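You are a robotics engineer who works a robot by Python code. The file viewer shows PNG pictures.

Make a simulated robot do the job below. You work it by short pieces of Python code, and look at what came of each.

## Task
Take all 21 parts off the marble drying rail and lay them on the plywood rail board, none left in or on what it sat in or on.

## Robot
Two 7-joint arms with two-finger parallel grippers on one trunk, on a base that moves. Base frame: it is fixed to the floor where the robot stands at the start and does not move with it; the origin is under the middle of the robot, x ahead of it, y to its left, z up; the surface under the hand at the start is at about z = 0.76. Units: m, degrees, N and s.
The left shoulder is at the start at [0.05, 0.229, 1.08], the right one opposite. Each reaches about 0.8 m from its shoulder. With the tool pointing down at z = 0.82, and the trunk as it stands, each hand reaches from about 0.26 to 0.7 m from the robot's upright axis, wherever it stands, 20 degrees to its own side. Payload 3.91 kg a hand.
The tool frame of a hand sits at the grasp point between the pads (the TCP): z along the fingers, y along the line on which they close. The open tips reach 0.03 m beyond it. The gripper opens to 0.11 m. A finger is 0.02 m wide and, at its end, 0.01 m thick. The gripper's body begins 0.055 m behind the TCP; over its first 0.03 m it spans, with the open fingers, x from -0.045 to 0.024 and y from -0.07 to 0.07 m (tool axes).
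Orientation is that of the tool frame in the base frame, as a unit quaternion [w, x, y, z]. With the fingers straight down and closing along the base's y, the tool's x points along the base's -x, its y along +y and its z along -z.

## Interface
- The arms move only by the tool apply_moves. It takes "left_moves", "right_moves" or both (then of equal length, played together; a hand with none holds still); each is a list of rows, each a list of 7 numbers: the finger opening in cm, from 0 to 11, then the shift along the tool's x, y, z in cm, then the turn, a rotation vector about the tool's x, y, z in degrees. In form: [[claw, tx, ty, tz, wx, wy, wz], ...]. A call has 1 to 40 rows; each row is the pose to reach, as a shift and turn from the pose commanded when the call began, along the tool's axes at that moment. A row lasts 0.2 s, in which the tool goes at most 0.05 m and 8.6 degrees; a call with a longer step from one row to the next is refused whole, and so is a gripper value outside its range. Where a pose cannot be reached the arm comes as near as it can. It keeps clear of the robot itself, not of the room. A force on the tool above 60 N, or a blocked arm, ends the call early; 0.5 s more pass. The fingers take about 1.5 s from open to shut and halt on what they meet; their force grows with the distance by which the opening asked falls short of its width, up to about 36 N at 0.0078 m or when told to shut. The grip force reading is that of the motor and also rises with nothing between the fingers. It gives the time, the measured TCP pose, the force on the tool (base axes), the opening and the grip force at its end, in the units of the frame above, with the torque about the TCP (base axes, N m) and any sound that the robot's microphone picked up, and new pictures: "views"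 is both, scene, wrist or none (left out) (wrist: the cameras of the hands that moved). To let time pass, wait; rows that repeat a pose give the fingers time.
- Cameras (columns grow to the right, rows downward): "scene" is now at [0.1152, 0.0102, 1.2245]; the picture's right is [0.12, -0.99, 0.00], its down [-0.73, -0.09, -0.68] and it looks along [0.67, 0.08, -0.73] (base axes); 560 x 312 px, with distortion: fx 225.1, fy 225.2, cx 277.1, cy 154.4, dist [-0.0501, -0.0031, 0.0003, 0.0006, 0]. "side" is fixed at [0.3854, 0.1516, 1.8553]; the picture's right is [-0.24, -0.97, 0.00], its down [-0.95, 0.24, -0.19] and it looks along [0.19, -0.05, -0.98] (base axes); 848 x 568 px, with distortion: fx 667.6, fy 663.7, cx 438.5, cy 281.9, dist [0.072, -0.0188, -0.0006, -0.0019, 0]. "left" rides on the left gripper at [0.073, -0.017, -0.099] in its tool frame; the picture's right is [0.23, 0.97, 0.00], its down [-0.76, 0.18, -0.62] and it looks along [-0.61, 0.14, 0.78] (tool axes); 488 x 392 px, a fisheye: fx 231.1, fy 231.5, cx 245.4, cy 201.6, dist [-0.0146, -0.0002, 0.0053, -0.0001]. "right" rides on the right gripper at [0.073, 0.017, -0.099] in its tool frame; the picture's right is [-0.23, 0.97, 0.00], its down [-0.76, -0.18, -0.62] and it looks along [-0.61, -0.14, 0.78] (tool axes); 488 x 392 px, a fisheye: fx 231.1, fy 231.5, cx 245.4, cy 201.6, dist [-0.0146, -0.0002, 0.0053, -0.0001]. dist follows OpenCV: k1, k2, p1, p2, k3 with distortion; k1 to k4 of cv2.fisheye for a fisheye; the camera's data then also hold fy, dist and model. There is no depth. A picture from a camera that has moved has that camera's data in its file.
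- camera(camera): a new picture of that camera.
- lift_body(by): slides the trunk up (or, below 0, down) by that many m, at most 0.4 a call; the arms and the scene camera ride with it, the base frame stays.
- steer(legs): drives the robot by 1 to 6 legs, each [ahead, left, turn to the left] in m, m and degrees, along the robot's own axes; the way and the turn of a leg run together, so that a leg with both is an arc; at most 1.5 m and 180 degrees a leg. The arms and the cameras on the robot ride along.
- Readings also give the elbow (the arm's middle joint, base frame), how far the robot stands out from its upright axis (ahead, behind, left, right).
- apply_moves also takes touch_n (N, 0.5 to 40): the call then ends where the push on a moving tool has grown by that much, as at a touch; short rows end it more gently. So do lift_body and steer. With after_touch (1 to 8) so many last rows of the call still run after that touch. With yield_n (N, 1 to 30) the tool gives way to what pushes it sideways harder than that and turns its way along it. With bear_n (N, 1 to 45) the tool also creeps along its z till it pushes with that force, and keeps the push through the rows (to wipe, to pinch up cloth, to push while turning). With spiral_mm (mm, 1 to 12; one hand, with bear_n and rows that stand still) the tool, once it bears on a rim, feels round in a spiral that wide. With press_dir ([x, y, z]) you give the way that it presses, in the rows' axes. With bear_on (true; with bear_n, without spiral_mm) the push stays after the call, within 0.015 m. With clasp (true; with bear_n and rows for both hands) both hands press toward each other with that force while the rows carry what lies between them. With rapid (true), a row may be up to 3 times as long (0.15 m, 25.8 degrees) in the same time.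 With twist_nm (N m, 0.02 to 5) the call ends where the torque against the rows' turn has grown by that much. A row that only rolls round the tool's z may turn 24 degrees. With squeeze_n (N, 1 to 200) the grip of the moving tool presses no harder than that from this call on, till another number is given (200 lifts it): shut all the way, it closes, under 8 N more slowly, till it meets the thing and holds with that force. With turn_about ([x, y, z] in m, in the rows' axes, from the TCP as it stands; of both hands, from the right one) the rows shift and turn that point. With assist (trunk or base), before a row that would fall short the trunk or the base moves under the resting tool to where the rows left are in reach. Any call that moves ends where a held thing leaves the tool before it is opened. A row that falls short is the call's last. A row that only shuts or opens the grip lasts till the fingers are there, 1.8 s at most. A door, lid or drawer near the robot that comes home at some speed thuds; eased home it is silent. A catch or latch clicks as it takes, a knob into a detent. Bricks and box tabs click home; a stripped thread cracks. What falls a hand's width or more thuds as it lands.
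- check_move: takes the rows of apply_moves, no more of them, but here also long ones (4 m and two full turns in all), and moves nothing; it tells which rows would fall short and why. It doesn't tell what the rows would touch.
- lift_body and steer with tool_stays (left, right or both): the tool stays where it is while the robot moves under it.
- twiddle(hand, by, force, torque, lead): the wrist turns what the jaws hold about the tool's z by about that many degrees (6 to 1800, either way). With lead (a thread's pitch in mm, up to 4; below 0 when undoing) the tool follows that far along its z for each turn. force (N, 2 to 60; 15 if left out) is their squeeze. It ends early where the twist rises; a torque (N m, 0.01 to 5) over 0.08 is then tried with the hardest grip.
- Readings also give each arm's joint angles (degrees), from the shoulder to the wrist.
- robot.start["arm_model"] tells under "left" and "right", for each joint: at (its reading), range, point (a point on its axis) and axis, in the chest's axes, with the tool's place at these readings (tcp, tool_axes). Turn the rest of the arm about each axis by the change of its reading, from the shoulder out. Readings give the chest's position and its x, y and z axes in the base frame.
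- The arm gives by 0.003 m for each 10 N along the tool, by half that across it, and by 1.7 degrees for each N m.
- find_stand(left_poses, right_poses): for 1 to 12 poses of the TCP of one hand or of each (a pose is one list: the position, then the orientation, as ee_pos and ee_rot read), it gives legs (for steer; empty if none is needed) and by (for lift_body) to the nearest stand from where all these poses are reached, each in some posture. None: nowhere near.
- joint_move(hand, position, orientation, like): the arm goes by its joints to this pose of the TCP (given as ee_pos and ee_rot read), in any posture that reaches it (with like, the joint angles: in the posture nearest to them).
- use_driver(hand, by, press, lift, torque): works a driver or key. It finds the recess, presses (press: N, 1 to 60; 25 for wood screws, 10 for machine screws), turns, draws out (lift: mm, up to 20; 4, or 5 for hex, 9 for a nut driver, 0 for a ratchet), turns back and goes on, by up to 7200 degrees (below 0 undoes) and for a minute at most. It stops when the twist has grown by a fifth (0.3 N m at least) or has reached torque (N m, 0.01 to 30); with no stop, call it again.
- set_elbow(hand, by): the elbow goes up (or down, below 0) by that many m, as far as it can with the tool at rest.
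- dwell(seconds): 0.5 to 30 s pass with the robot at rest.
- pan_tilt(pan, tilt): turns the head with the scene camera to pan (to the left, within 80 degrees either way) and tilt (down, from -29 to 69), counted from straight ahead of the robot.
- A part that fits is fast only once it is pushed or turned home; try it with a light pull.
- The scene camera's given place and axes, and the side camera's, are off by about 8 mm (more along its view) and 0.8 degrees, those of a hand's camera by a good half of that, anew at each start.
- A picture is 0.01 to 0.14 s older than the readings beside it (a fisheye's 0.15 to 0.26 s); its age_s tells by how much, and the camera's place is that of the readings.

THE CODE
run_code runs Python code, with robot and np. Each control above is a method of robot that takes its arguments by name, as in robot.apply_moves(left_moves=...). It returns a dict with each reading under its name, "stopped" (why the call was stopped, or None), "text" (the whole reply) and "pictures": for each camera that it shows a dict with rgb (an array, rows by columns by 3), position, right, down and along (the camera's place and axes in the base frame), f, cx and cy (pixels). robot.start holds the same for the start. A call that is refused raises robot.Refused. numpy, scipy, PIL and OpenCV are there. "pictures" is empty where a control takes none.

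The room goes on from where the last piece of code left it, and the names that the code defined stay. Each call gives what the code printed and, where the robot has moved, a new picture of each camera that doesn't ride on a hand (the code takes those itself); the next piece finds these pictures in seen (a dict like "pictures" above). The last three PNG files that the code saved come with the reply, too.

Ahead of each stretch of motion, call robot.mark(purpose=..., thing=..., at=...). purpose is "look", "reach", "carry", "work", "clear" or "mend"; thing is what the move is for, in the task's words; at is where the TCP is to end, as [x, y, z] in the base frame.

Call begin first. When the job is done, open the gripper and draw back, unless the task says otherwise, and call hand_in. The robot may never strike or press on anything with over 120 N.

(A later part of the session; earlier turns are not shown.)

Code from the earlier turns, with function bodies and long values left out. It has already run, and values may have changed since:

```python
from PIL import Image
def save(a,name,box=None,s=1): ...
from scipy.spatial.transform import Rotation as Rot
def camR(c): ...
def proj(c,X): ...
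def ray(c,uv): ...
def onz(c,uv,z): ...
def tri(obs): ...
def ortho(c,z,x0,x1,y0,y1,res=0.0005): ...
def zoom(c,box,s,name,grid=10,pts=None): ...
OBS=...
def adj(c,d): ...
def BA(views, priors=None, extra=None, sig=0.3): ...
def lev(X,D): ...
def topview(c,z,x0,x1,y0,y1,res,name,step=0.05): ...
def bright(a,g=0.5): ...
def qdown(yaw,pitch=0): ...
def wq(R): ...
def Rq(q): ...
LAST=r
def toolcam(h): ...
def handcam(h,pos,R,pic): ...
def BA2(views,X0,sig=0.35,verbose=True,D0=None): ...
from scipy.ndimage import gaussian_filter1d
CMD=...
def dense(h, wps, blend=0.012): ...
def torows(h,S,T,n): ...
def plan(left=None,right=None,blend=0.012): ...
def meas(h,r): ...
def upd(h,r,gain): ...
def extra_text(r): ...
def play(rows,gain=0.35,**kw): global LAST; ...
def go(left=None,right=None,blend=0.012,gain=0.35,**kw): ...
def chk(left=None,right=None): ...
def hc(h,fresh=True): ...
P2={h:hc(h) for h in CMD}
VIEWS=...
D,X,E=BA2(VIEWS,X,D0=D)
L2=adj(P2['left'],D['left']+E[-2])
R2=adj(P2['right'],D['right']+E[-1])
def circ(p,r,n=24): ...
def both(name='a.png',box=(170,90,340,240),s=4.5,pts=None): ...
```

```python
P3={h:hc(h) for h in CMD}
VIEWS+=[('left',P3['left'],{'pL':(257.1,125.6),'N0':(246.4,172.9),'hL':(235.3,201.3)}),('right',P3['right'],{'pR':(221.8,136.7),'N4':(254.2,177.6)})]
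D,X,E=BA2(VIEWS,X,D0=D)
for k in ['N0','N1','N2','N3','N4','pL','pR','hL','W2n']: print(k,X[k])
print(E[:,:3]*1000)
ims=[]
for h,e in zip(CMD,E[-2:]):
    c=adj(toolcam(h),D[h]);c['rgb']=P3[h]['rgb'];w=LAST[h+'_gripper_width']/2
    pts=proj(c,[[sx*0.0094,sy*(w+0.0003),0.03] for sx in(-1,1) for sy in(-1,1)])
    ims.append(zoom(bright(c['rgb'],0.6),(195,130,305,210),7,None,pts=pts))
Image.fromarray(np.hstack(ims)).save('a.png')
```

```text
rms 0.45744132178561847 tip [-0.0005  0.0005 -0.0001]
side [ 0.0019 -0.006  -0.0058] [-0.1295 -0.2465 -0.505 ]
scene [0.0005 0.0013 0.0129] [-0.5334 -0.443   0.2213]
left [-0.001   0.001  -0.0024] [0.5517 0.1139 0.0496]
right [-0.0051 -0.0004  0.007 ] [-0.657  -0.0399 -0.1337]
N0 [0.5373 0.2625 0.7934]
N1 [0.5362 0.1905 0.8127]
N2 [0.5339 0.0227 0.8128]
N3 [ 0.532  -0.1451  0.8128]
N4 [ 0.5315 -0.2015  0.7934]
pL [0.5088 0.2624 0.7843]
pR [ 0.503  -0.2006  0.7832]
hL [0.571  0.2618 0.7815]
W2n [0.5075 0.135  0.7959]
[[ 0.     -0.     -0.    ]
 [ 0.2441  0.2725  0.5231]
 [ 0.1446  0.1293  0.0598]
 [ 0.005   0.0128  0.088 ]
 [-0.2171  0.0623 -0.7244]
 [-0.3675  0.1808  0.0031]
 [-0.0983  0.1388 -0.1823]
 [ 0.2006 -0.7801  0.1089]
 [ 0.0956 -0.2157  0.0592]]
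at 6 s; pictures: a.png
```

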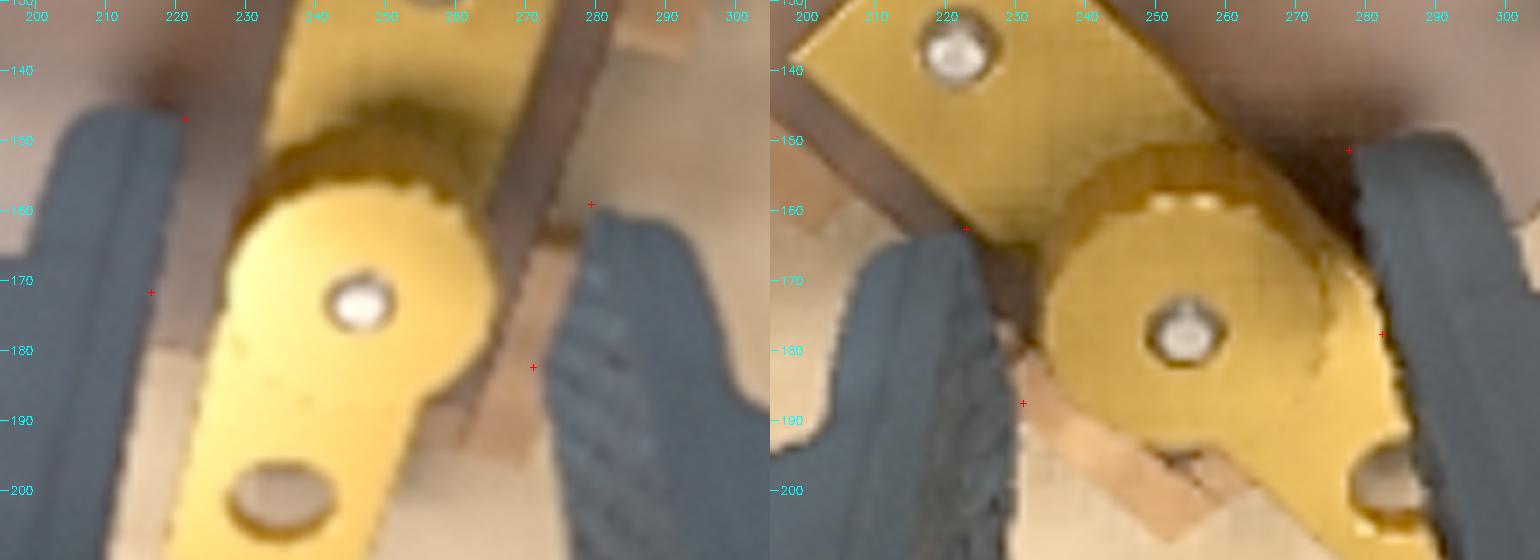

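```python
robot.mark(purpose='work',thing='left end thumb nut',at=[0.5373,0.2626,0.818])
def tw(h,by,lead,**kw):
    global LAST
    r=robot.twiddle(hand=h,by=by,lead=lead,**kw);LAST=r
    print(extra_text(r),'| stopped:',r['stopped']);upd(h,r,1);CMD[h][2]=r[h+'_gripper_width']*100
    return r
r=tw('left',-720,-1.0)
print(r.keys())
both(pts=np.vstack([circ(X['N0'],0.012),circ(X['N4'],0.012),X['pL'],X['hL'],X['pR']]))
```

```text
t: 53.5 | fingers rolled: -720.0 | strokes: 5 | stopped: None
  left: at [0.5367 0.2623 0.8165] dev_mm [-0.8 -0.7  1. ] rot [ -0.1  -0.3 179.8] F [-0.2, -0.7, -0.6] M [0.04, -0.02, -0.01] w 0.0383 g 0.2 j [49.0, 61.9, -57.6, 122.7, -107.9, 95.6, 54.2]
dict_keys(['stopped', 'text', 't', 'left_ee_pos', 'left_ee_rot', 'left_contact_force', 'left_mean force', 'left_moment', 'left_gripper_width', 'left_grip_force', 'left_joint angles', 'left_elbow', 'right_ee_pos', 'right_ee_rot', 'right_contact_force', 'right_mean force', 'right_moment', 'right_gripper_width', 'right_grip_force', 'right_joint angles', 'right_elbow', 'trunk travel left (down, up)', 'robot x, y, heading', 'stands out', 'chest position', 'chest axes', 'head pan, tilt', 'fingers rolled', 'strokes', 'pictures'])
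at 54 s; pictures: scene, side, a.png
```

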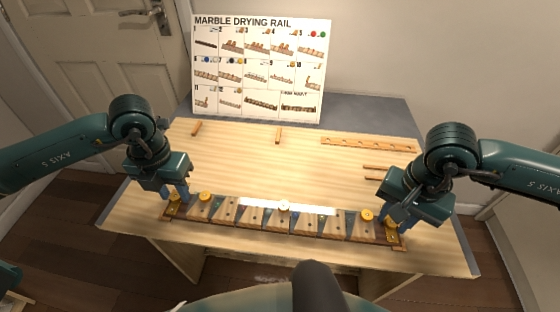

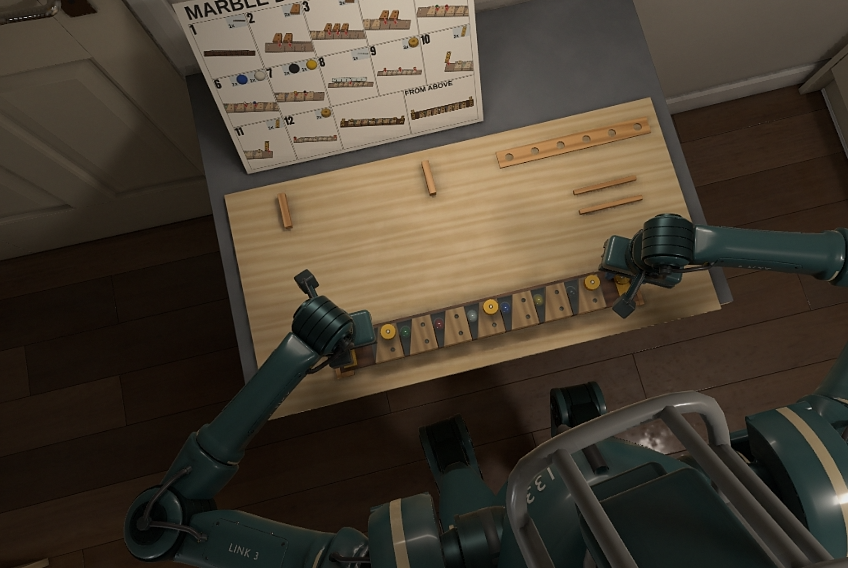

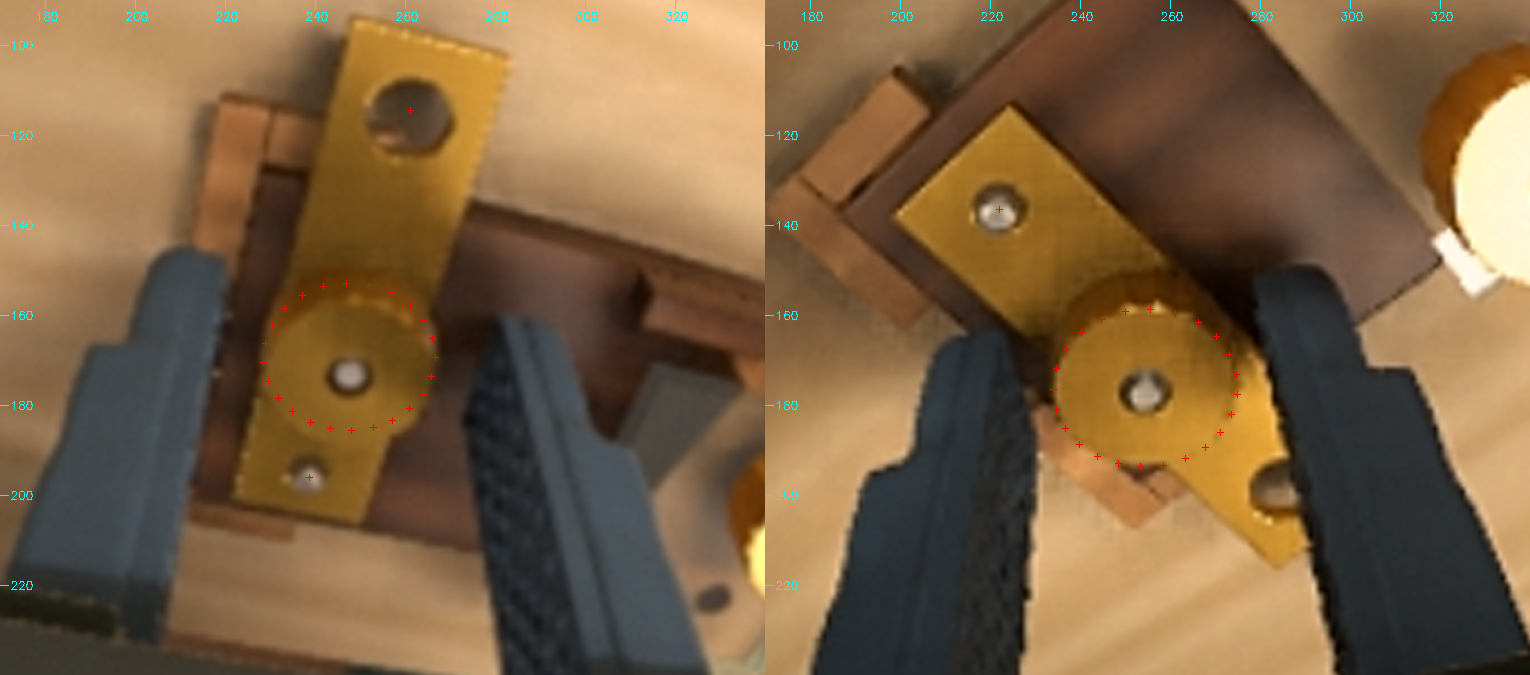

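```python
P4=hc('left');c=adj(P4,D['left'])
zoom(c,(215,100,300,215),10,'a.png')
c3=adj(P3['left'],D['left'])
zoom(c3,(215,100,300,215),10,'b.png')
print(r['text'])
```

```text
t: 53.5
left_ee_pos: [0.537, 0.2625, 0.8177]
left_ee_rot: [-0.001, 1.0, -0.001, 0.0]
left_contact_force: [-0.2, -0.7, -0.6]
left_mean force: [0.06, 0.01, 0.16]
left_moment: [0.04, -0.02, -0.01]
left_gripper_width: 0.0383
left_grip_force: 0.2
left_joint angles: [49.0, 61.9, -57.6, 122.7, -107.9, 95.6, 54.2]
left_elbow: [0.3472, 0.4965, 0.9864]
right_ee_pos: [0.5315, -0.2024, 0.8142]
right_ee_rot: [0.0, 0.258, 0.966, 0.001]
right_contact_force: [-0.8, -0.8, 0.7]
right_mean force: [0.06, -0.12, -0.11]
right_moment: [-0.01, 0.0, 0.01]
right_gripper_width: 0.0329
right_grip_force: 0.1
right_joint angles: [75.7, 55.9, -89.6, 124.1, -103.0, 85.0, -81.3]
right_elbow: [0.4068, -0.4745, 1.0396]
trunk travel left (down, up): [-0.302, 0.201]
robot x, y, heading: [0.1718, 0.0012, 0.1]
stands out: [0.468, 0.295, 0.564, 0.533]
chest position: [0.1701, -0.0004, 1.0822]
chest axes: [[1.0, 0.0013, 0.0], [-0.0013, 1.0, 0.0], [0.0, 0.0, 1.0]]
head pan, tilt: [6.7, 47.3]
fingers rolled: -720.0
strokes: 5
at 54 s; pictures: a.png, b.png
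```

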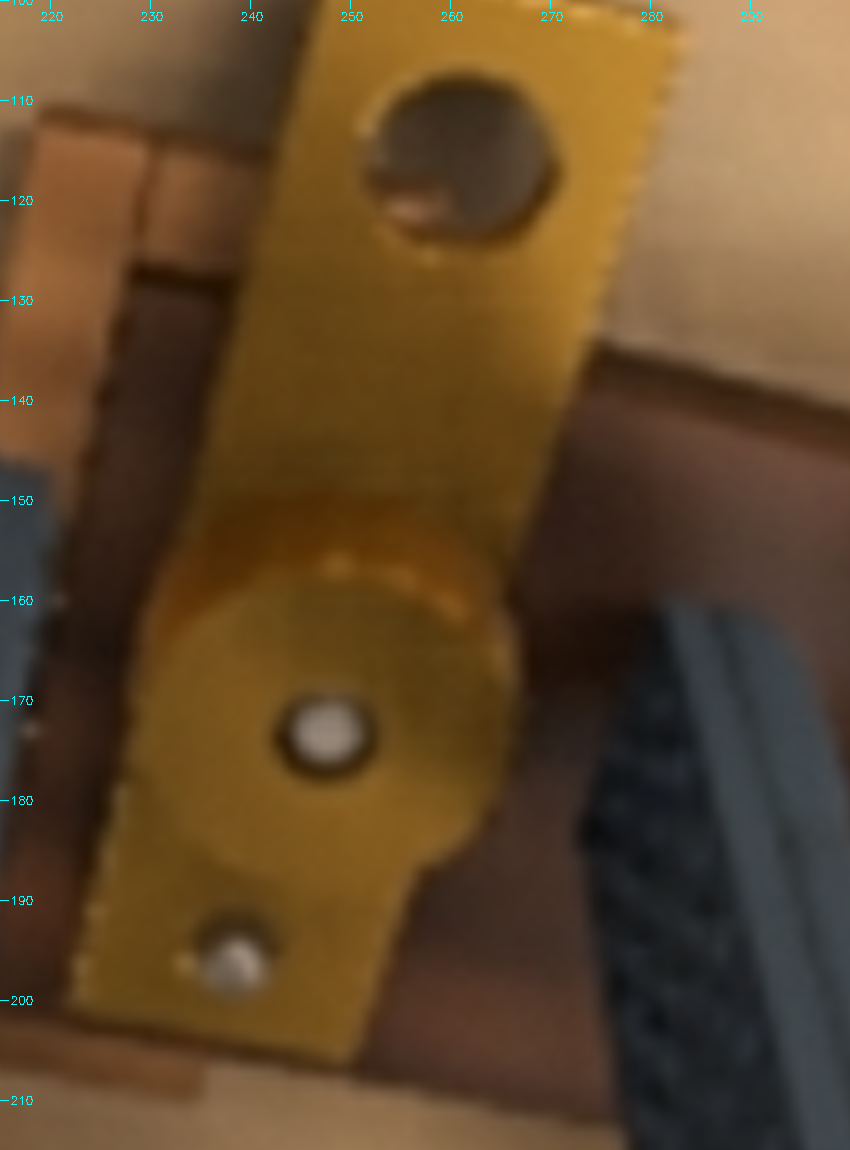

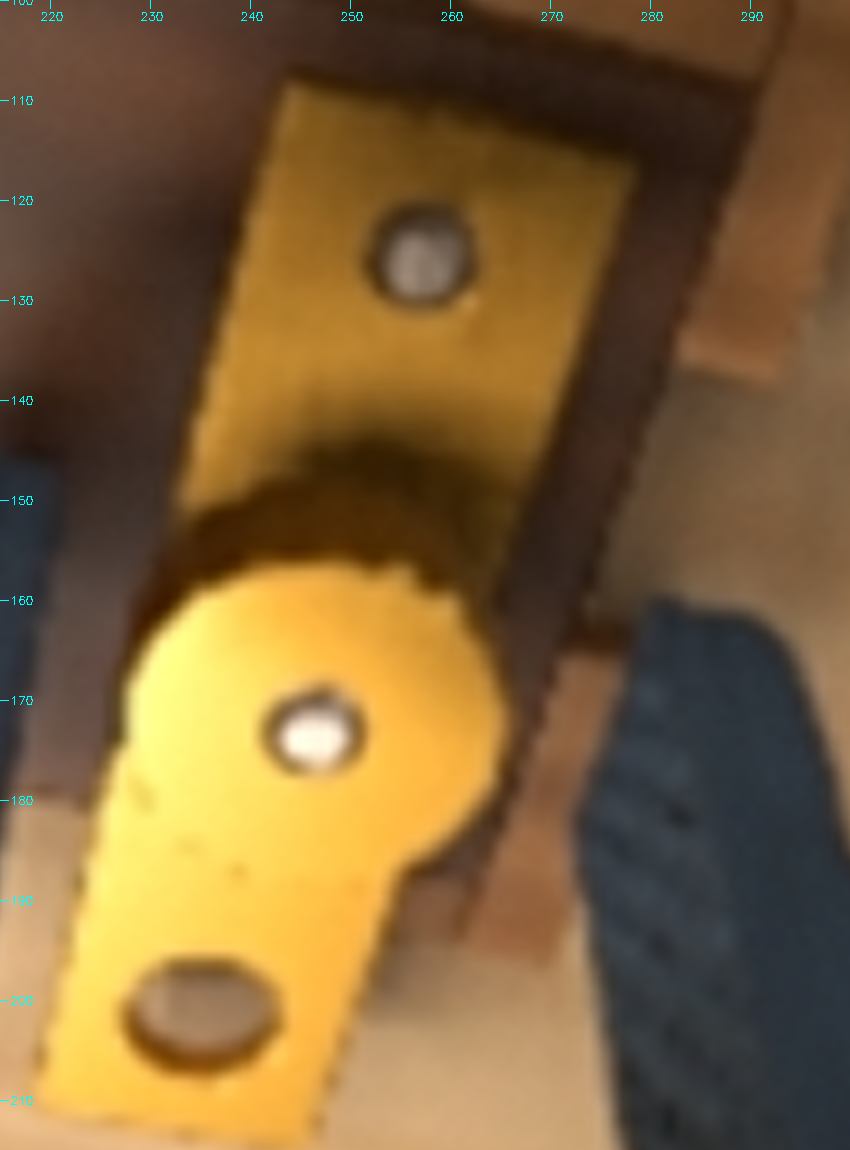

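```python
import time; t0=time.time()
r=tw('left',-1800,-0.9)
print(time.time()-t0)
both(pts=np.vstack([circ(X['N0'],0.012),circ(X['N4'],0.012),X['pL'],X['hL'],X['pR']]))
```

```text
t: 109.4 | fingers rolled: -820.0 | strokes: 6 | stopped: it has come off its thread and is still held | stopped: it has come off its thread and is still held
  left: at [0.5366 0.2629 0.8231] dev_mm [-0.   0.7  6.6] rot [  0.2   0.4 100.2] F [-0.8, 0.4, -0.6] M [-0.01, 0.0, 0.0] w 0.0233 g 13.7 j [35.6, 55.7, -39.4, 122.9, -112.3, 105.7, 151.2]
65.98857760429382
at 109 s; pictures: scene, side, a.png
```

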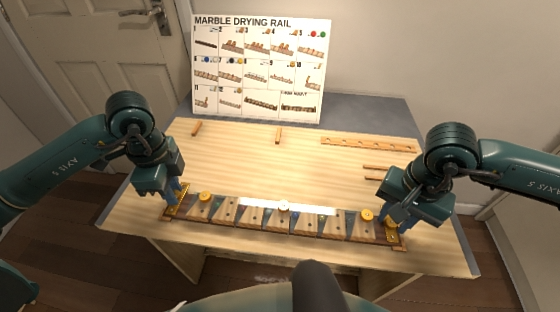

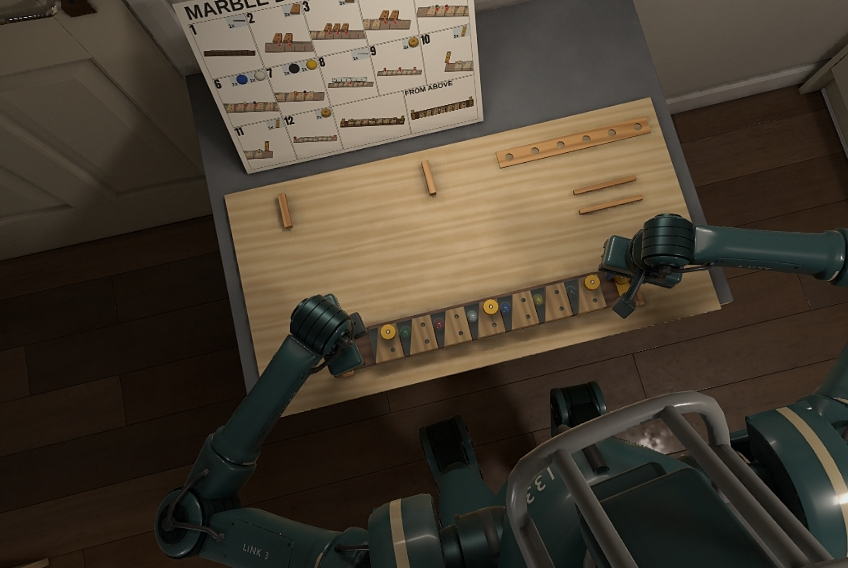

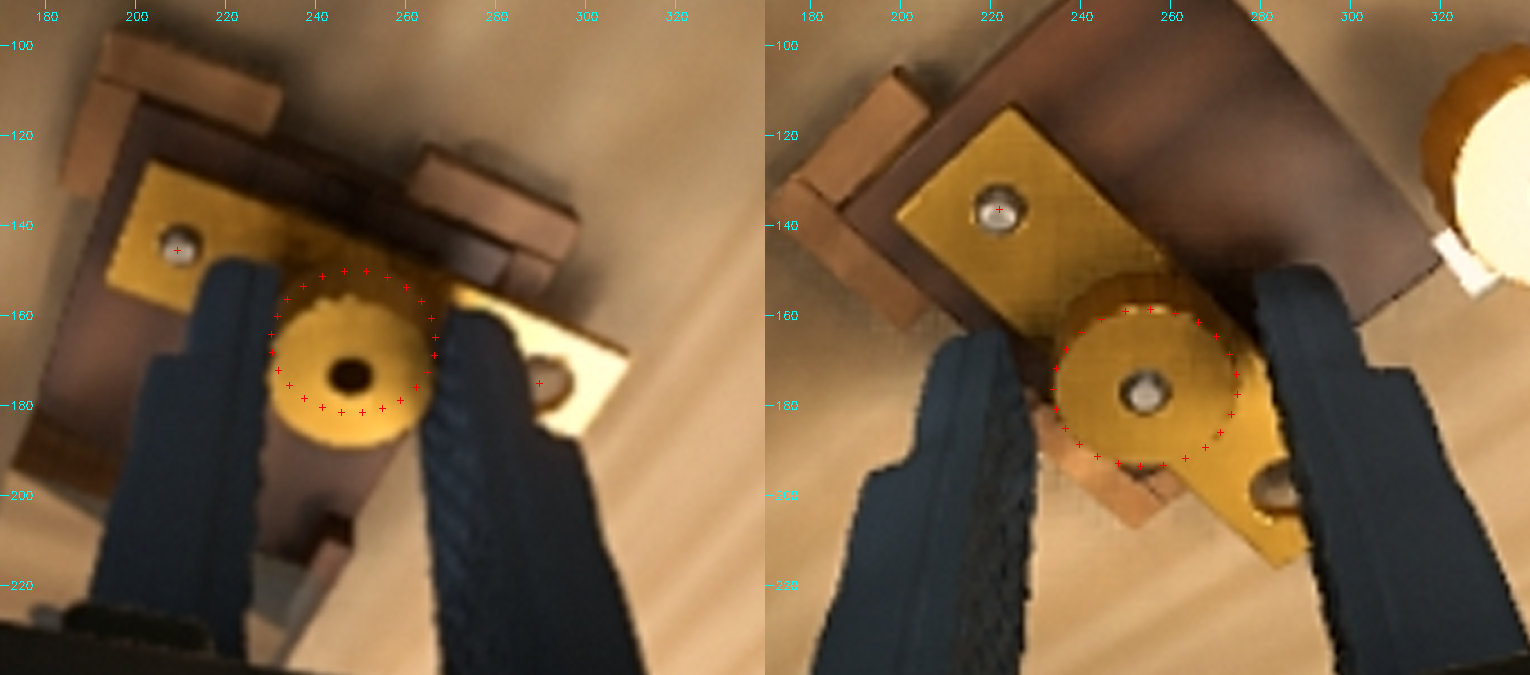

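```python
P5=hc('left')
l2,l3,l4,l5=[adj(p,D['left']) for p in(P2['left'],P3['left'],P4,P5)]
for n,o in {'tab near in':[(l3,(243.5,108)),(l4,(249.8,206.5)),(l5,(193.6,153))],'tab near out':[(l3,(279,116)),(l4,(221.8,200.8)),(l5,(203.3,125.3))],'tab far out':[(l4,(248,93.6)),(l2,(246.3,179.4)),(l5,(310,169))],'tab far in':[(l4,(283.5,102.3)),(l2,(223.8,175.3))],
 'cleat far':[(l4,(218.5,112.5)),(l2,(266.3,163.3)),(l5,(298.7,139.3))],'cleat near':[(l2,(274.3,138.5)),(l5,(265.1,123.3))],'base':[(l3,(290,109.5)),(l5,(201.1,114)),(l2,(280,92.5))]}.items(): print(n,*tri(o))
def yaw(h):
    x=CMD[h][1].apply([-1,0,0]);return np.degrees(np.arctan2(x[1],x[0]))
robot.mark(purpose='carry',thing='left end thumb nut',at=[0.60,0.35,0.802])
p=CMD['left'][0].copy()
r=go(left=[(p+[0,0,0.028],None,None,0.5),([0.56,0.295,0.855],qdown(250),None),([0.60,0.35,0.835],qdown(205),None),([0.60,0.35,0.811],qdown(200),None,0.5)]) if False else None
print(CMD['left'][2])
```

```text
tab near in [0.5004 0.252  0.7835] [array([ 0.4, -0.4]), array([-0.1, -0.2]), array([0.1, 0.6])]
tab near out [0.5004 0.2738 0.7827] [array([ 0.3, -0.4]), array([-0.2, -0.2]), array([0.1, 0.5])]
tab far out [0.5822 0.2729 0.7818] [array([-0.4, -0.2]), array([-0. , -0.1]), array([-0.1,  0.3])]
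tab far in [0.5822 0.251  0.7823] [array([-0., -0.]), array([-0.,  0.])]
cleat far [0.5646 0.288  0.7753] [array([-0.5, -0.1]), array([-0.3,  0.3]), array([-0.5, -0.2])]
cleat near [0.5383 0.2884 0.7741] [array([-0.1,  0.2]), array([-0.2, -0.2])]
base [0.4955 0.28   0.779 ] [array([ 0.2, -0.2]), array([-0.6, -0.6]), array([-0.6,  0.7])]
2.33
at 109 s; pictures: none, as the robot has not moved
```

```python
def dense(h,wps,blend=0.012):
    p,R,c=CMD[h];R0=R;yv=np.zeros(3)
    V=[np.r_[p,0,0,0]];F=[];C=[]
    for w in wps:
        p=np.array(w[0],float);R=w[1] if w[1] is not None else R;c=w[2] if w[2] is not None else c
        V.append(np.r_[p,(R*R0.inv()).as_rotvec(degrees=True)]);F.append(w[3] if len(w)>3 else 1.0);C.append(c)
    S=[V[0]];Ff=[F[0]];Cc=[C[0]]
    for a,b,f,c in zip(V[:-1],V[1:],F,C):
        L=max(np.linalg.norm(b[:3]-a[:3]),np.linalg.norm(b[3:6]-a[3:6])*0.042/7.8)
        n=max(1,int(np.ceil(L/0.0005)))
        S+=[a+(b-a)*(i+1)/n for i in range(n)];Ff+=[f]*n;Cc+=[c]*n
    S=np.array(S);Ff=np.array(Ff)
    if len(wps)>1 and blend>0:
        sg=blend/0.0005/2;k=min(int(4*sg)+1,len(S)-1)
        Sp=np.vstack([2*S[0]-S[k:0:-1],S,2*S[-1]-S[-2:-k-2:-1]])
        S2=gaussian_filter1d(Sp,sg,axis=0,mode='nearest')[k:k+len(S)];S2[0]=S[0];S2[-1]=S[-1];S=S2
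    d=np.diff(S,axis=0)
    ds=np.maximum(np.linalg.norm(d[:,:3],axis=1),np.linalg.norm(d[:,3:6],axis=1)*0.042/7.8)+1e-9
    v=0.042*Ff.astype(float);v[0]=v[-1]=0.003;acc=0.016
    for i in range(1,len(v)): v[i]=min(v[i],np.sqrt(v[i-1]**2+2*acc*ds[i-1]))
    for i in range(len(v)-2,-1,-1): v[i]=min(v[i],np.sqrt(v[i+1]**2+2*acc*ds[i]))
    T=np.r_[0,np.cumsum(ds/((v[1:]+v[:-1])/2))]
    return np.c_[S,Cc],T
def torows(h,S,T,n):
    p0,R0,c0=CMD[h];rows=[]
    for t in np.linspace(0,T[-1],n+1)[1:]:
        s=np.array([np.interp(t,T,S[:,j]) for j in range(6)]);c=S[min(np.searchsorted(T,t),len(T)-1),6]
        R=Rot.from_rotvec(s[3:6],degrees=True)*R0
        rows.append([float(c)]+[float(x) for x in R0.inv().apply(s[:3]-p0)*100]+[float(x) for x in (R0.inv()*R).as_rotvec(degrees=True)])
    return rows
def extra_text(r):
    skip=('left','right','trunk travel','robot x','stands out','chest ','head pan')
    return ' | '.join(l for l in r['text'].split('\n') if l and not l.startswith(skip))
def down(h,z,touch=2.5,step=0.003,claw=None):
    p0,R0,c=CMD[h];c=c if claw is None else claw
    n=max(1,int(np.ceil((p0[2]-z)/step)))
    rows=[[c]+[float(x) for x in R0.inv().apply([0,0,(z-p0[2])*(i+1)/n])*100]+[0,0,0] for i in range(n)]
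    return play({h:rows},touch_n=touch)
def grip(left=None,right=None,**kw):
    return play({h:[[c,0,0,0,0,0,0]] for h,c in(('left',left),('right',right)) if c is not None},gain=0.3,**kw)
CMD['left'][2]=0
p=CMD['left'][0].copy()
r=go(left=[(p+[0,0,0.028],None,0,0.5),([0.60,0.35,0.845],qdown(195),None),([0.60,0.35,0.811],qdown(180),None,0.6)],squeeze_n=15)
r=down('left',0.797)
both()
```

```text
17 rows; t: 113.2 | stopped: None
  left: at [0.5989 0.349  0.8105] dev_mm [-1.1 -1.  -0.5] rot [-0.1 -0.1  0.1] F [0.1, -0.5, -0.4] M [-0.03, 0.01, 0.02] w 0.0233 g 13.5 j [47.5, 63.9, -51.3, 104.3, -106.9, 93.4, 33.8]
5 rows; t: 114.9 | stopped in row 5 (left hand): the force on the tool changed by as much as was asked; the commanded pose now lies on the row's line, as far along as the tool got | stopped: stopped in row 5 (left hand): the force on the tool changed by as much as was asked; the commanded pose now lies on the row's line, as far along as the tool got
  left: at [0.6004 0.3498 0.8   ] dev_mm [0.8 0.2 3. ] rot [-0.1 -0.1  0.1] F [0.7, 0.3, 0.7] M [-0.01, 0.04, 0.03] w 0.0233 g 13.2 j [46.5, 63.6, -51.8, 103.7, -107.8, 92.0, 33.6]
at 115 s; pictures: scene, side, a.png
```

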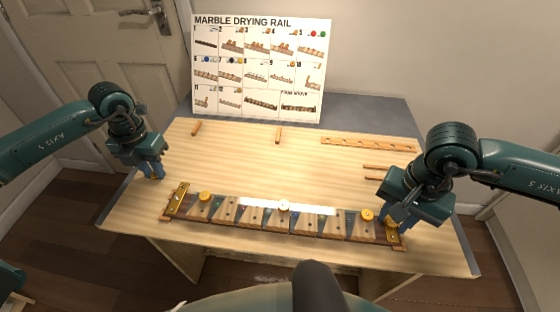

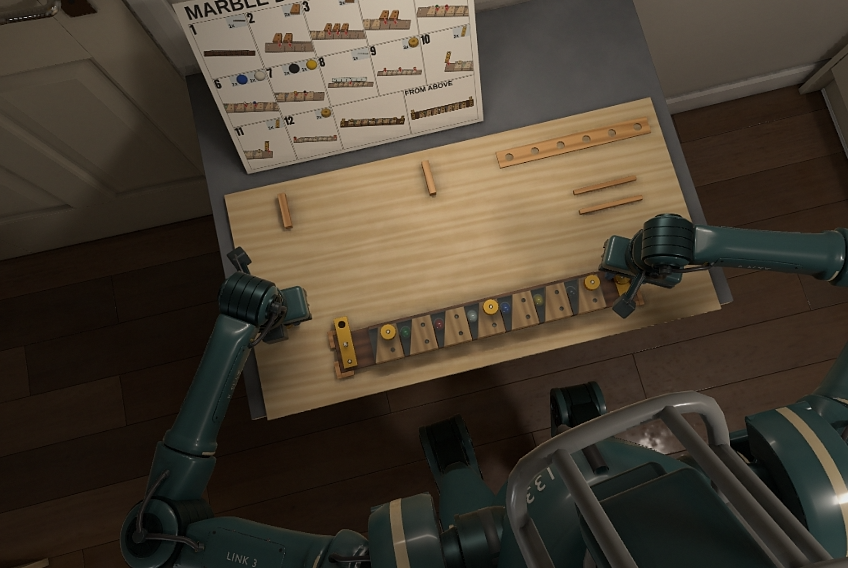

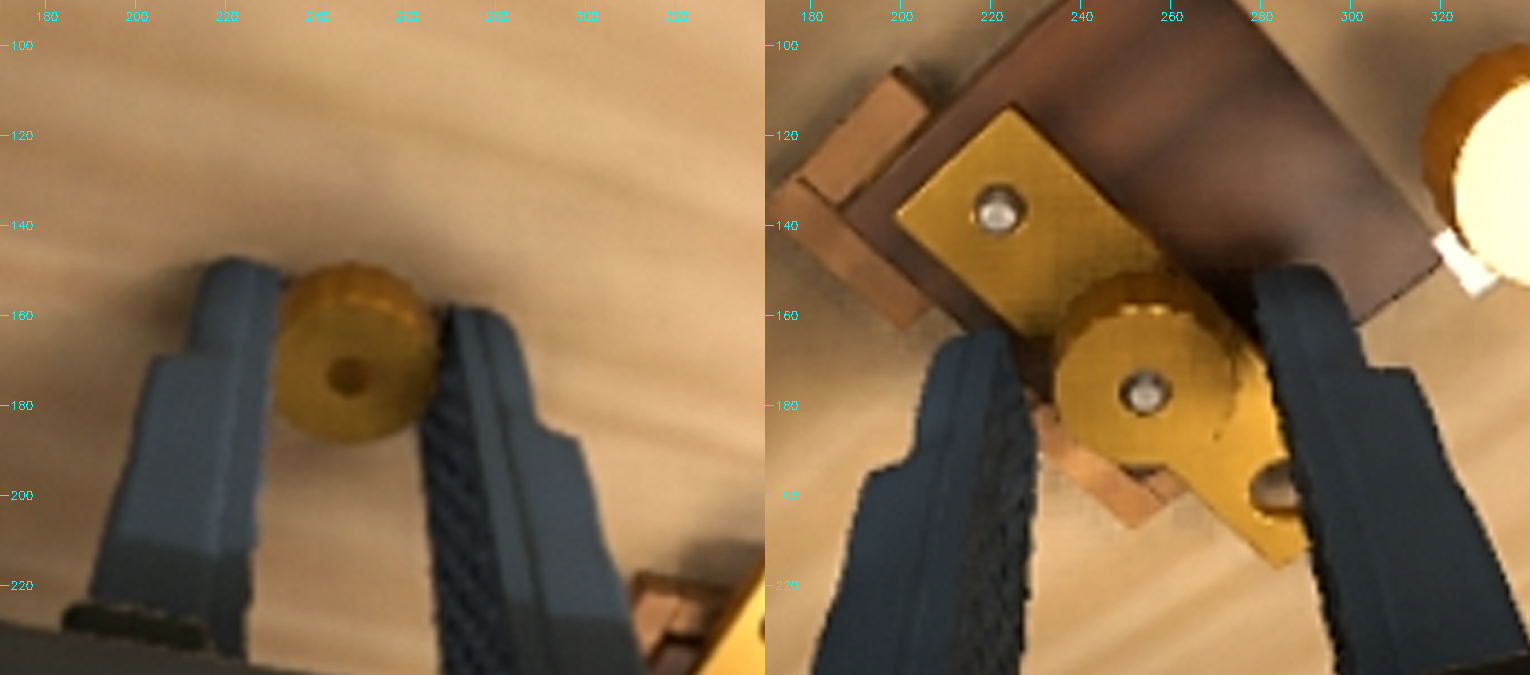

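```python
RY=-0.65
robot.mark(purpose='clear',thing='left end thumb nut',at=list(CMD['left'][0]+[0,0,0.03]))
r=grip(left=3.2)
robot.mark(purpose='reach',thing='left brass tab',at=[0.539,0.2625,0.809])
p=CMD['left'][0].copy()
r=go(left=[(p+[0,0,0.04],None,None,0.7),([0.539,0.2625,0.843],qdown(180+RY),None),([0.539,0.2625,0.818],None,None,0.6)])
def tabpts(h):
    if h=='left': return np.array([[0.5004,0.252,0.782],[0.5004,0.2738,0.782],[0.5822,0.2729,0.782],[0.5822,0.251,0.782]])
def look(h,name='a.png',box=(150,70,350,240),s=6,pts=None,tips=True):
    c=adj(hc(h),D[h]);zoom(c,box,s,name,grid=10,pts=None if pts is None else proj(c,pts));return c
c=look('left',pts=np.vstack([tabpts('left'),X['N0'],X['pL'],X['hL']]))
```

```text
1 rows; t: 115.4 | stopped: None
  left: at [0.6004 0.3499 0.7999] dev_mm [-0.1  0.1 -0. ] rot [0. 0. 0.] F [0.3, -0.8, 0.7] M [-0.01, -0.01, 0.03] w 0.0325 g 0.0 j [46.5, 63.6, -51.8, 103.7, -107.8, 92.0, 33.6]
7 rows; t: 117.2 | stopped: None
  left: at [0.5382 0.2624 0.8184] dev_mm [-0.8 -0.1  0.4] rot [-0.   0.1 -0.1] F [0.4, -0.2, 0.1] M [0.0, 0.0, -0.02] w 0.0325 g 0.1 j [45.8, 60.7, -53.0, 122.5, -108.6, 97.9, 52.8]
at 117 s; pictures: scene, side, a.png
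```

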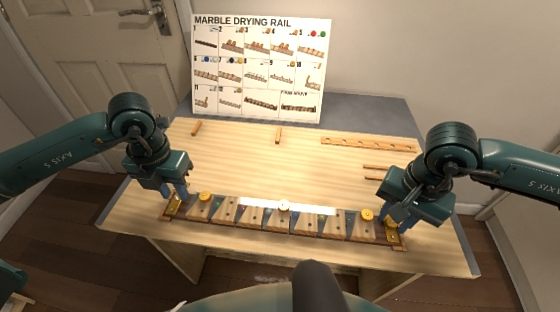

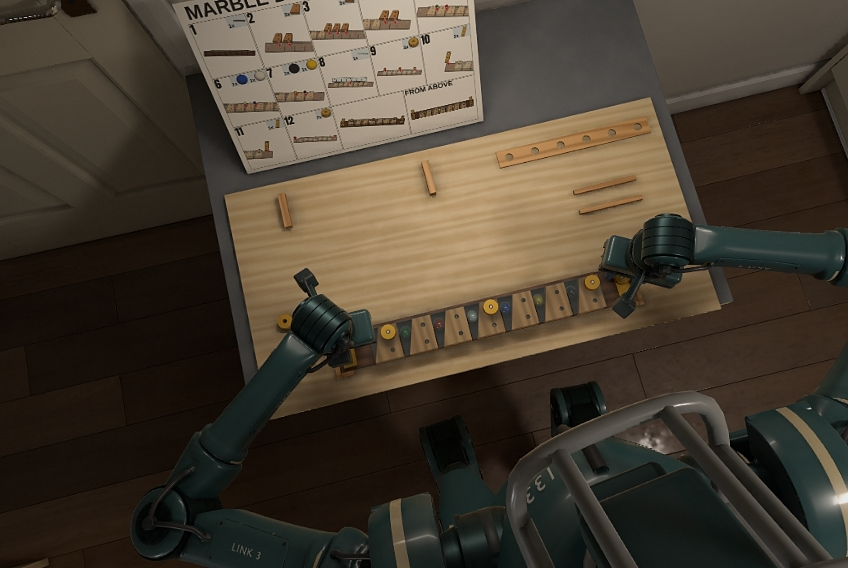

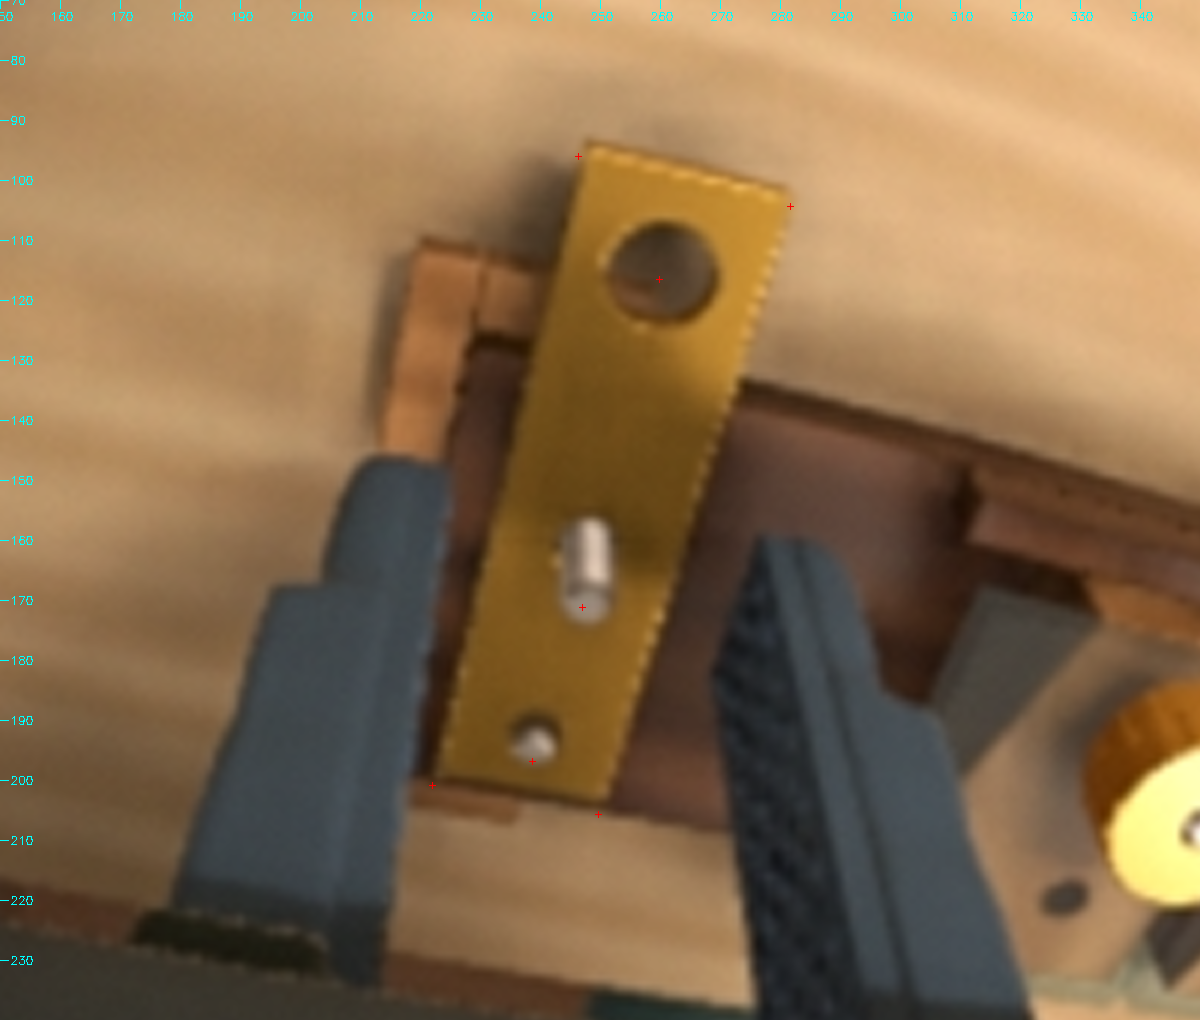

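```python
def down(h,z,touch=2.5,step=0.003,claw=None,back=None):
    p0,R0,c=CMD[h];c=c if claw is None else claw
    n=max(1,int(np.ceil((p0[2]-z)/step)))
    rows=[[c]+[float(x) for x in R0.inv().apply([0,0,(z-p0[2])*(i+1)/n])*100]+[0,0,0] for i in range(n)]
    return play({h:rows},touch_n=touch)
r=down('left',0.804,touch=2.5,step=0.002)
```

```text
8 rows; t: 119.3 | stopped in row 8 (left hand): the force on the tool changed by as much as was asked; the commanded pose now lies on the row's line, as far along as the tool got | stopped: stopped in row 8 (left hand): the force on the tool changed by as much as was asked; the commanded pose now lies on the row's line, as far along as the tool got
  left: at [0.5386 0.2623 0.8081] dev_mm [-0.1 -0.1  4.1] rot [-0.   0.  -0.1] F [-0.1, 0.7, 0.7] M [-0.01, 0.01, 0.02] w 0.0325 g 0.4 j [44.7, 60.5, -53.7, 122.0, -109.9, 96.7, 52.6]
at 119 s; pictures: scene, side
```

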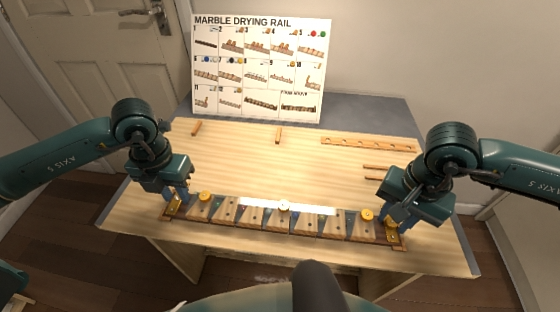

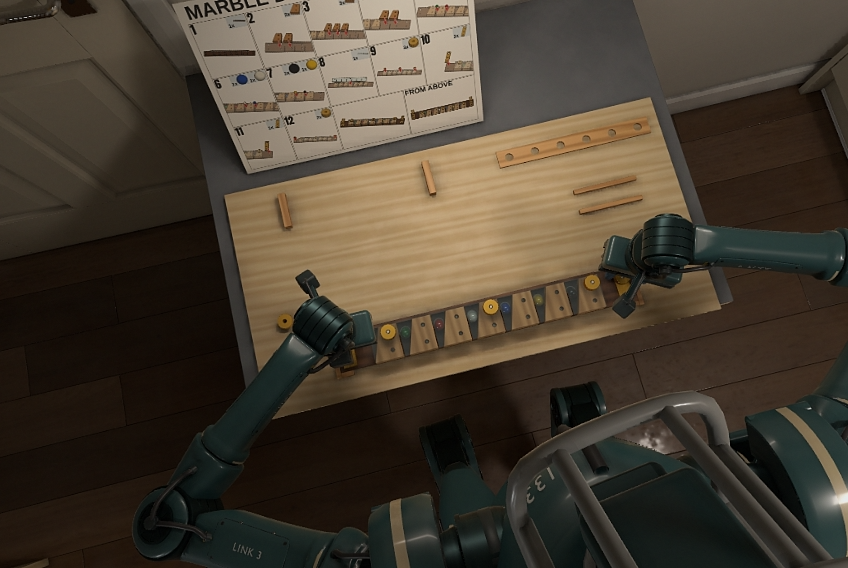

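```python
r=grip(left=0,squeeze_n=20)
if 0.018<r['left_gripper_width']<0.024:
    robot.mark(purpose='carry',thing='left brass tab',at=[0.63,0.29,0.798])
    p=CMD['left'][0].copy()
    r=go(left=[(p+[0,0,0.024],None,None,0.12)],touch_n=6)
c=look('left',pts=np.vstack([tabpts('left'),X['N0'],X['pL'],X['hL']]))
```

```text
1 rows; t: 120.5 | stopped: None
  left: at [0.5385 0.2624 0.8081] dev_mm [-0.1  0.1 -0. ] rot [0. 0. 0.] F [0.4, 0.5, -0.2] M [0.01, 0.01, -0.01] w 0.0211 g 21.4 j [44.7, 60.5, -53.7, 122.0, -109.9, 96.7, 52.6]
5 rows; t: 122.1 | stopped: None
  left: at [0.5386 0.263  0.833 ] dev_mm [0.1 0.6 0.9] rot [0. 0. 0.] F [0.7, 0.3, -0.5] M [0.0, -0.03, -0.02] w 0.021 g 20.9 j [47.2, 60.8, -52.0, 123.2, -106.8, 99.8, 53.4]
at 122 s; pictures: scene, side, a.png
```

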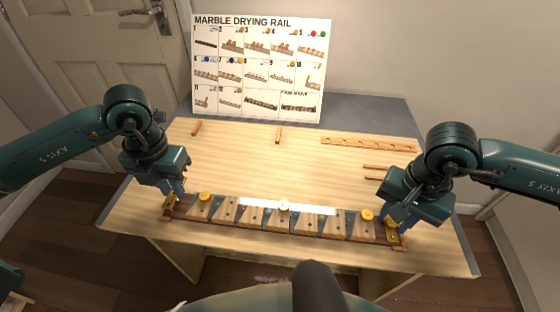

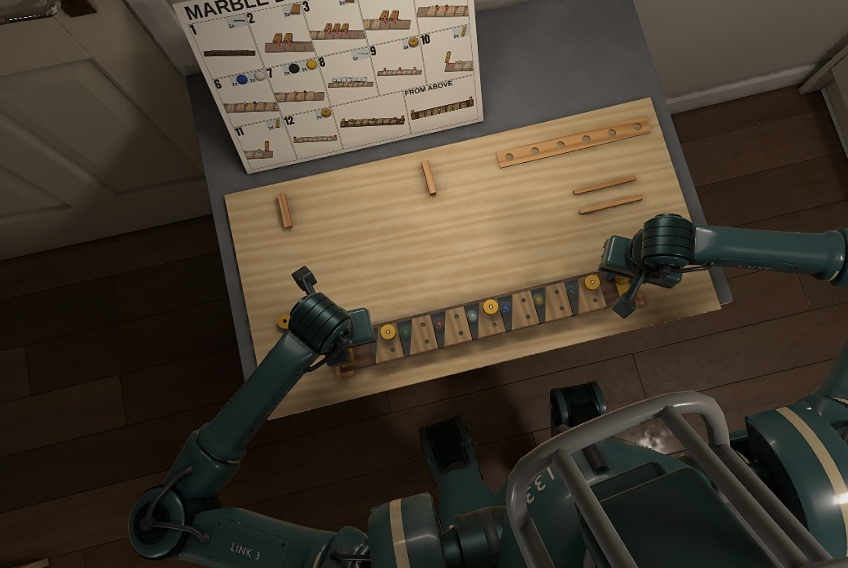

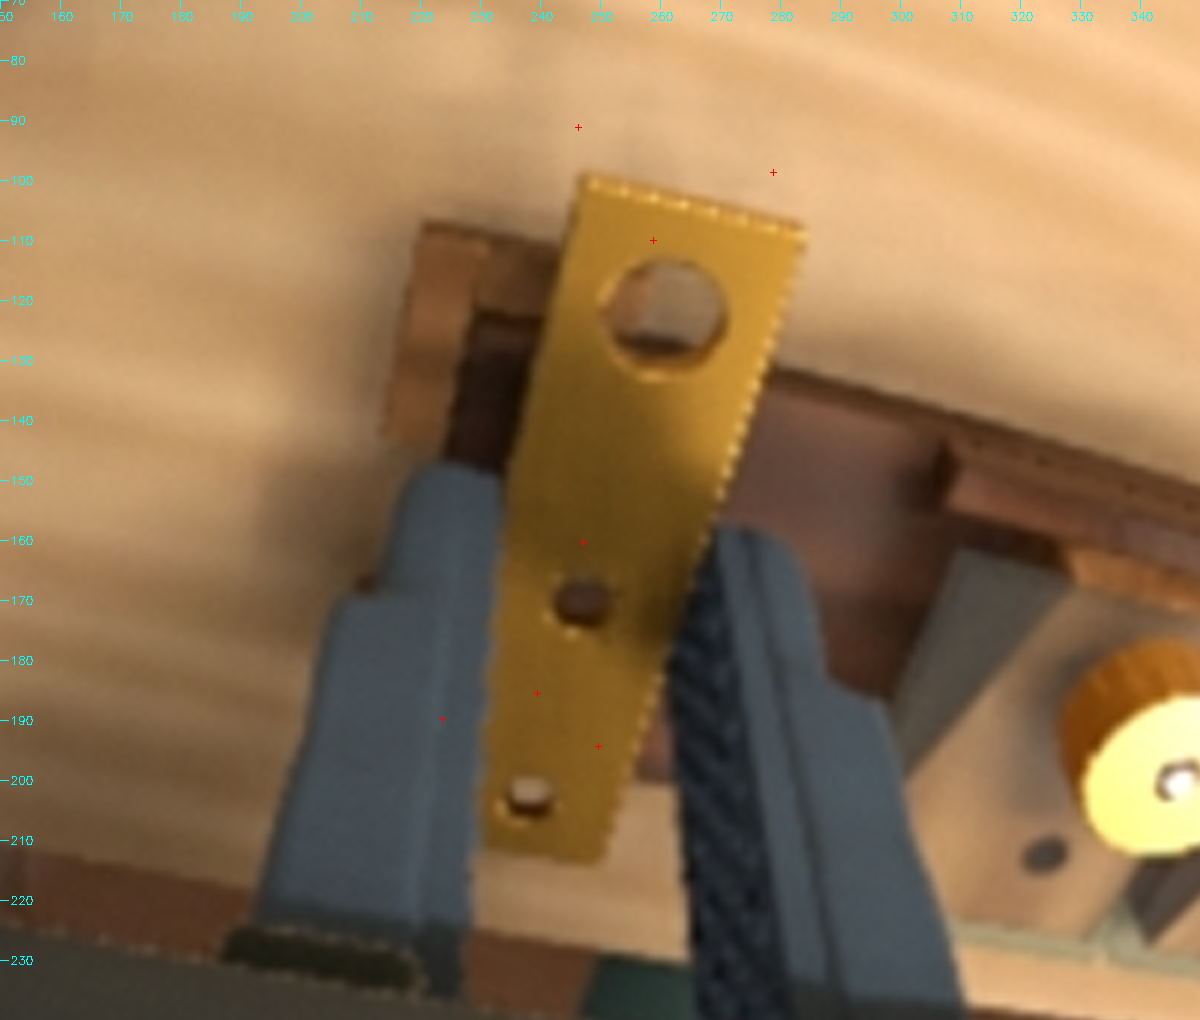

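```python
r=go(left=[([0.57,0.273,0.838],None,None),([0.635,0.295,0.826],None,None),([0.635,0.295,0.805],None,None,0.6)])
r=down('left',0.792,step=0.0025)
if r['stopped'] and 'force' in r['stopped']:
    robot.mark(purpose='clear',thing='left brass tab',at=list(CMD['left'][0]+[0,0,0.04]))
    r=grip(left=3.3)
    robot.mark(purpose='reach',thing='left cover thumb nut',at=[X['N1'][0],X['N1'][1],0.8345])
    p=CMD['left'][0].copy()
    r=go(left=[(p+[0,0,0.035],None,None,0.7),([0.58,0.235,0.868],qdown(130),None),([X['N1'][0],X['N1'][1],0.865],qdown(95),None),([X['N1'][0],X['N1'][1],0.85],qdown(90),None,0.6)])
    c=look('left',pts=np.vstack([circ(X['N1'],0.012),X['N0'],X['pL'],X['W1n'],X['W2n'],X['W2f']]))
```

```text
6 rows; t: 123.6 | stopped: None
  left: at [0.6354 0.2954 0.8044] dev_mm [ 0.4  0.4 -0.6] rot [ 0.  0. -0.] F [0.1, 0.2, -0.4] M [0.0, 0.02, -0.01] w 0.021 g 20.9 j [52.1, 51.9, -54.1, 98.1, -111.6, 97.1, 36.8]
6 rows; t: 125.1 | stopped in row 5 (left hand): the force on the tool changed by as much as was asked; the commanded pose now lies on the row's line, as far along as the tool got | stopped: stopped in row 5 (left hand): the force on the tool changed by as much as was asked; the commanded pose now lies on the row's line, as far along as the tool got
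  left: at [0.6344 0.2957 0.799 ] dev_mm [-0.8  0.6  7. ] rot [ 0. -0.  0.] F [0.3, -0.2, -0.2] M [0.03, -0.01, -0.01] w 0.021 g 20.7 j [51.5, 51.9, -54.4, 98.1, -111.9, 96.4, 36.8]
1 rows; t: 125.6 | stopped: None
  left: at [0.6344 0.2957 0.799 ] dev_mm [-0.  0.  0.] rot [ 0.  0. -0.] F [-0.9, -0.5, -0.2] M [-0.01, -0.03, -0.06] w 0.0331 g 0.0 j [51.5, 51.9, -54.4, 98.1, -111.9, 96.4, 36.8]
15 rows; t: 128.9 | stopped: None
  left: at [0.5372 0.1898 0.8508] dev_mm [ 1.  -0.7  0.8] rot [0.1 0.  0.2] F [-0.5, 0.1, 0.6] M [0.01, -0.01, 0.03] w 0.0331 g 0.1 j [64.1, 51.0, -68.4, 123.9, -102.8, 99.7, -21.1]
at 129 s; pictures: scene, side, a.png
```

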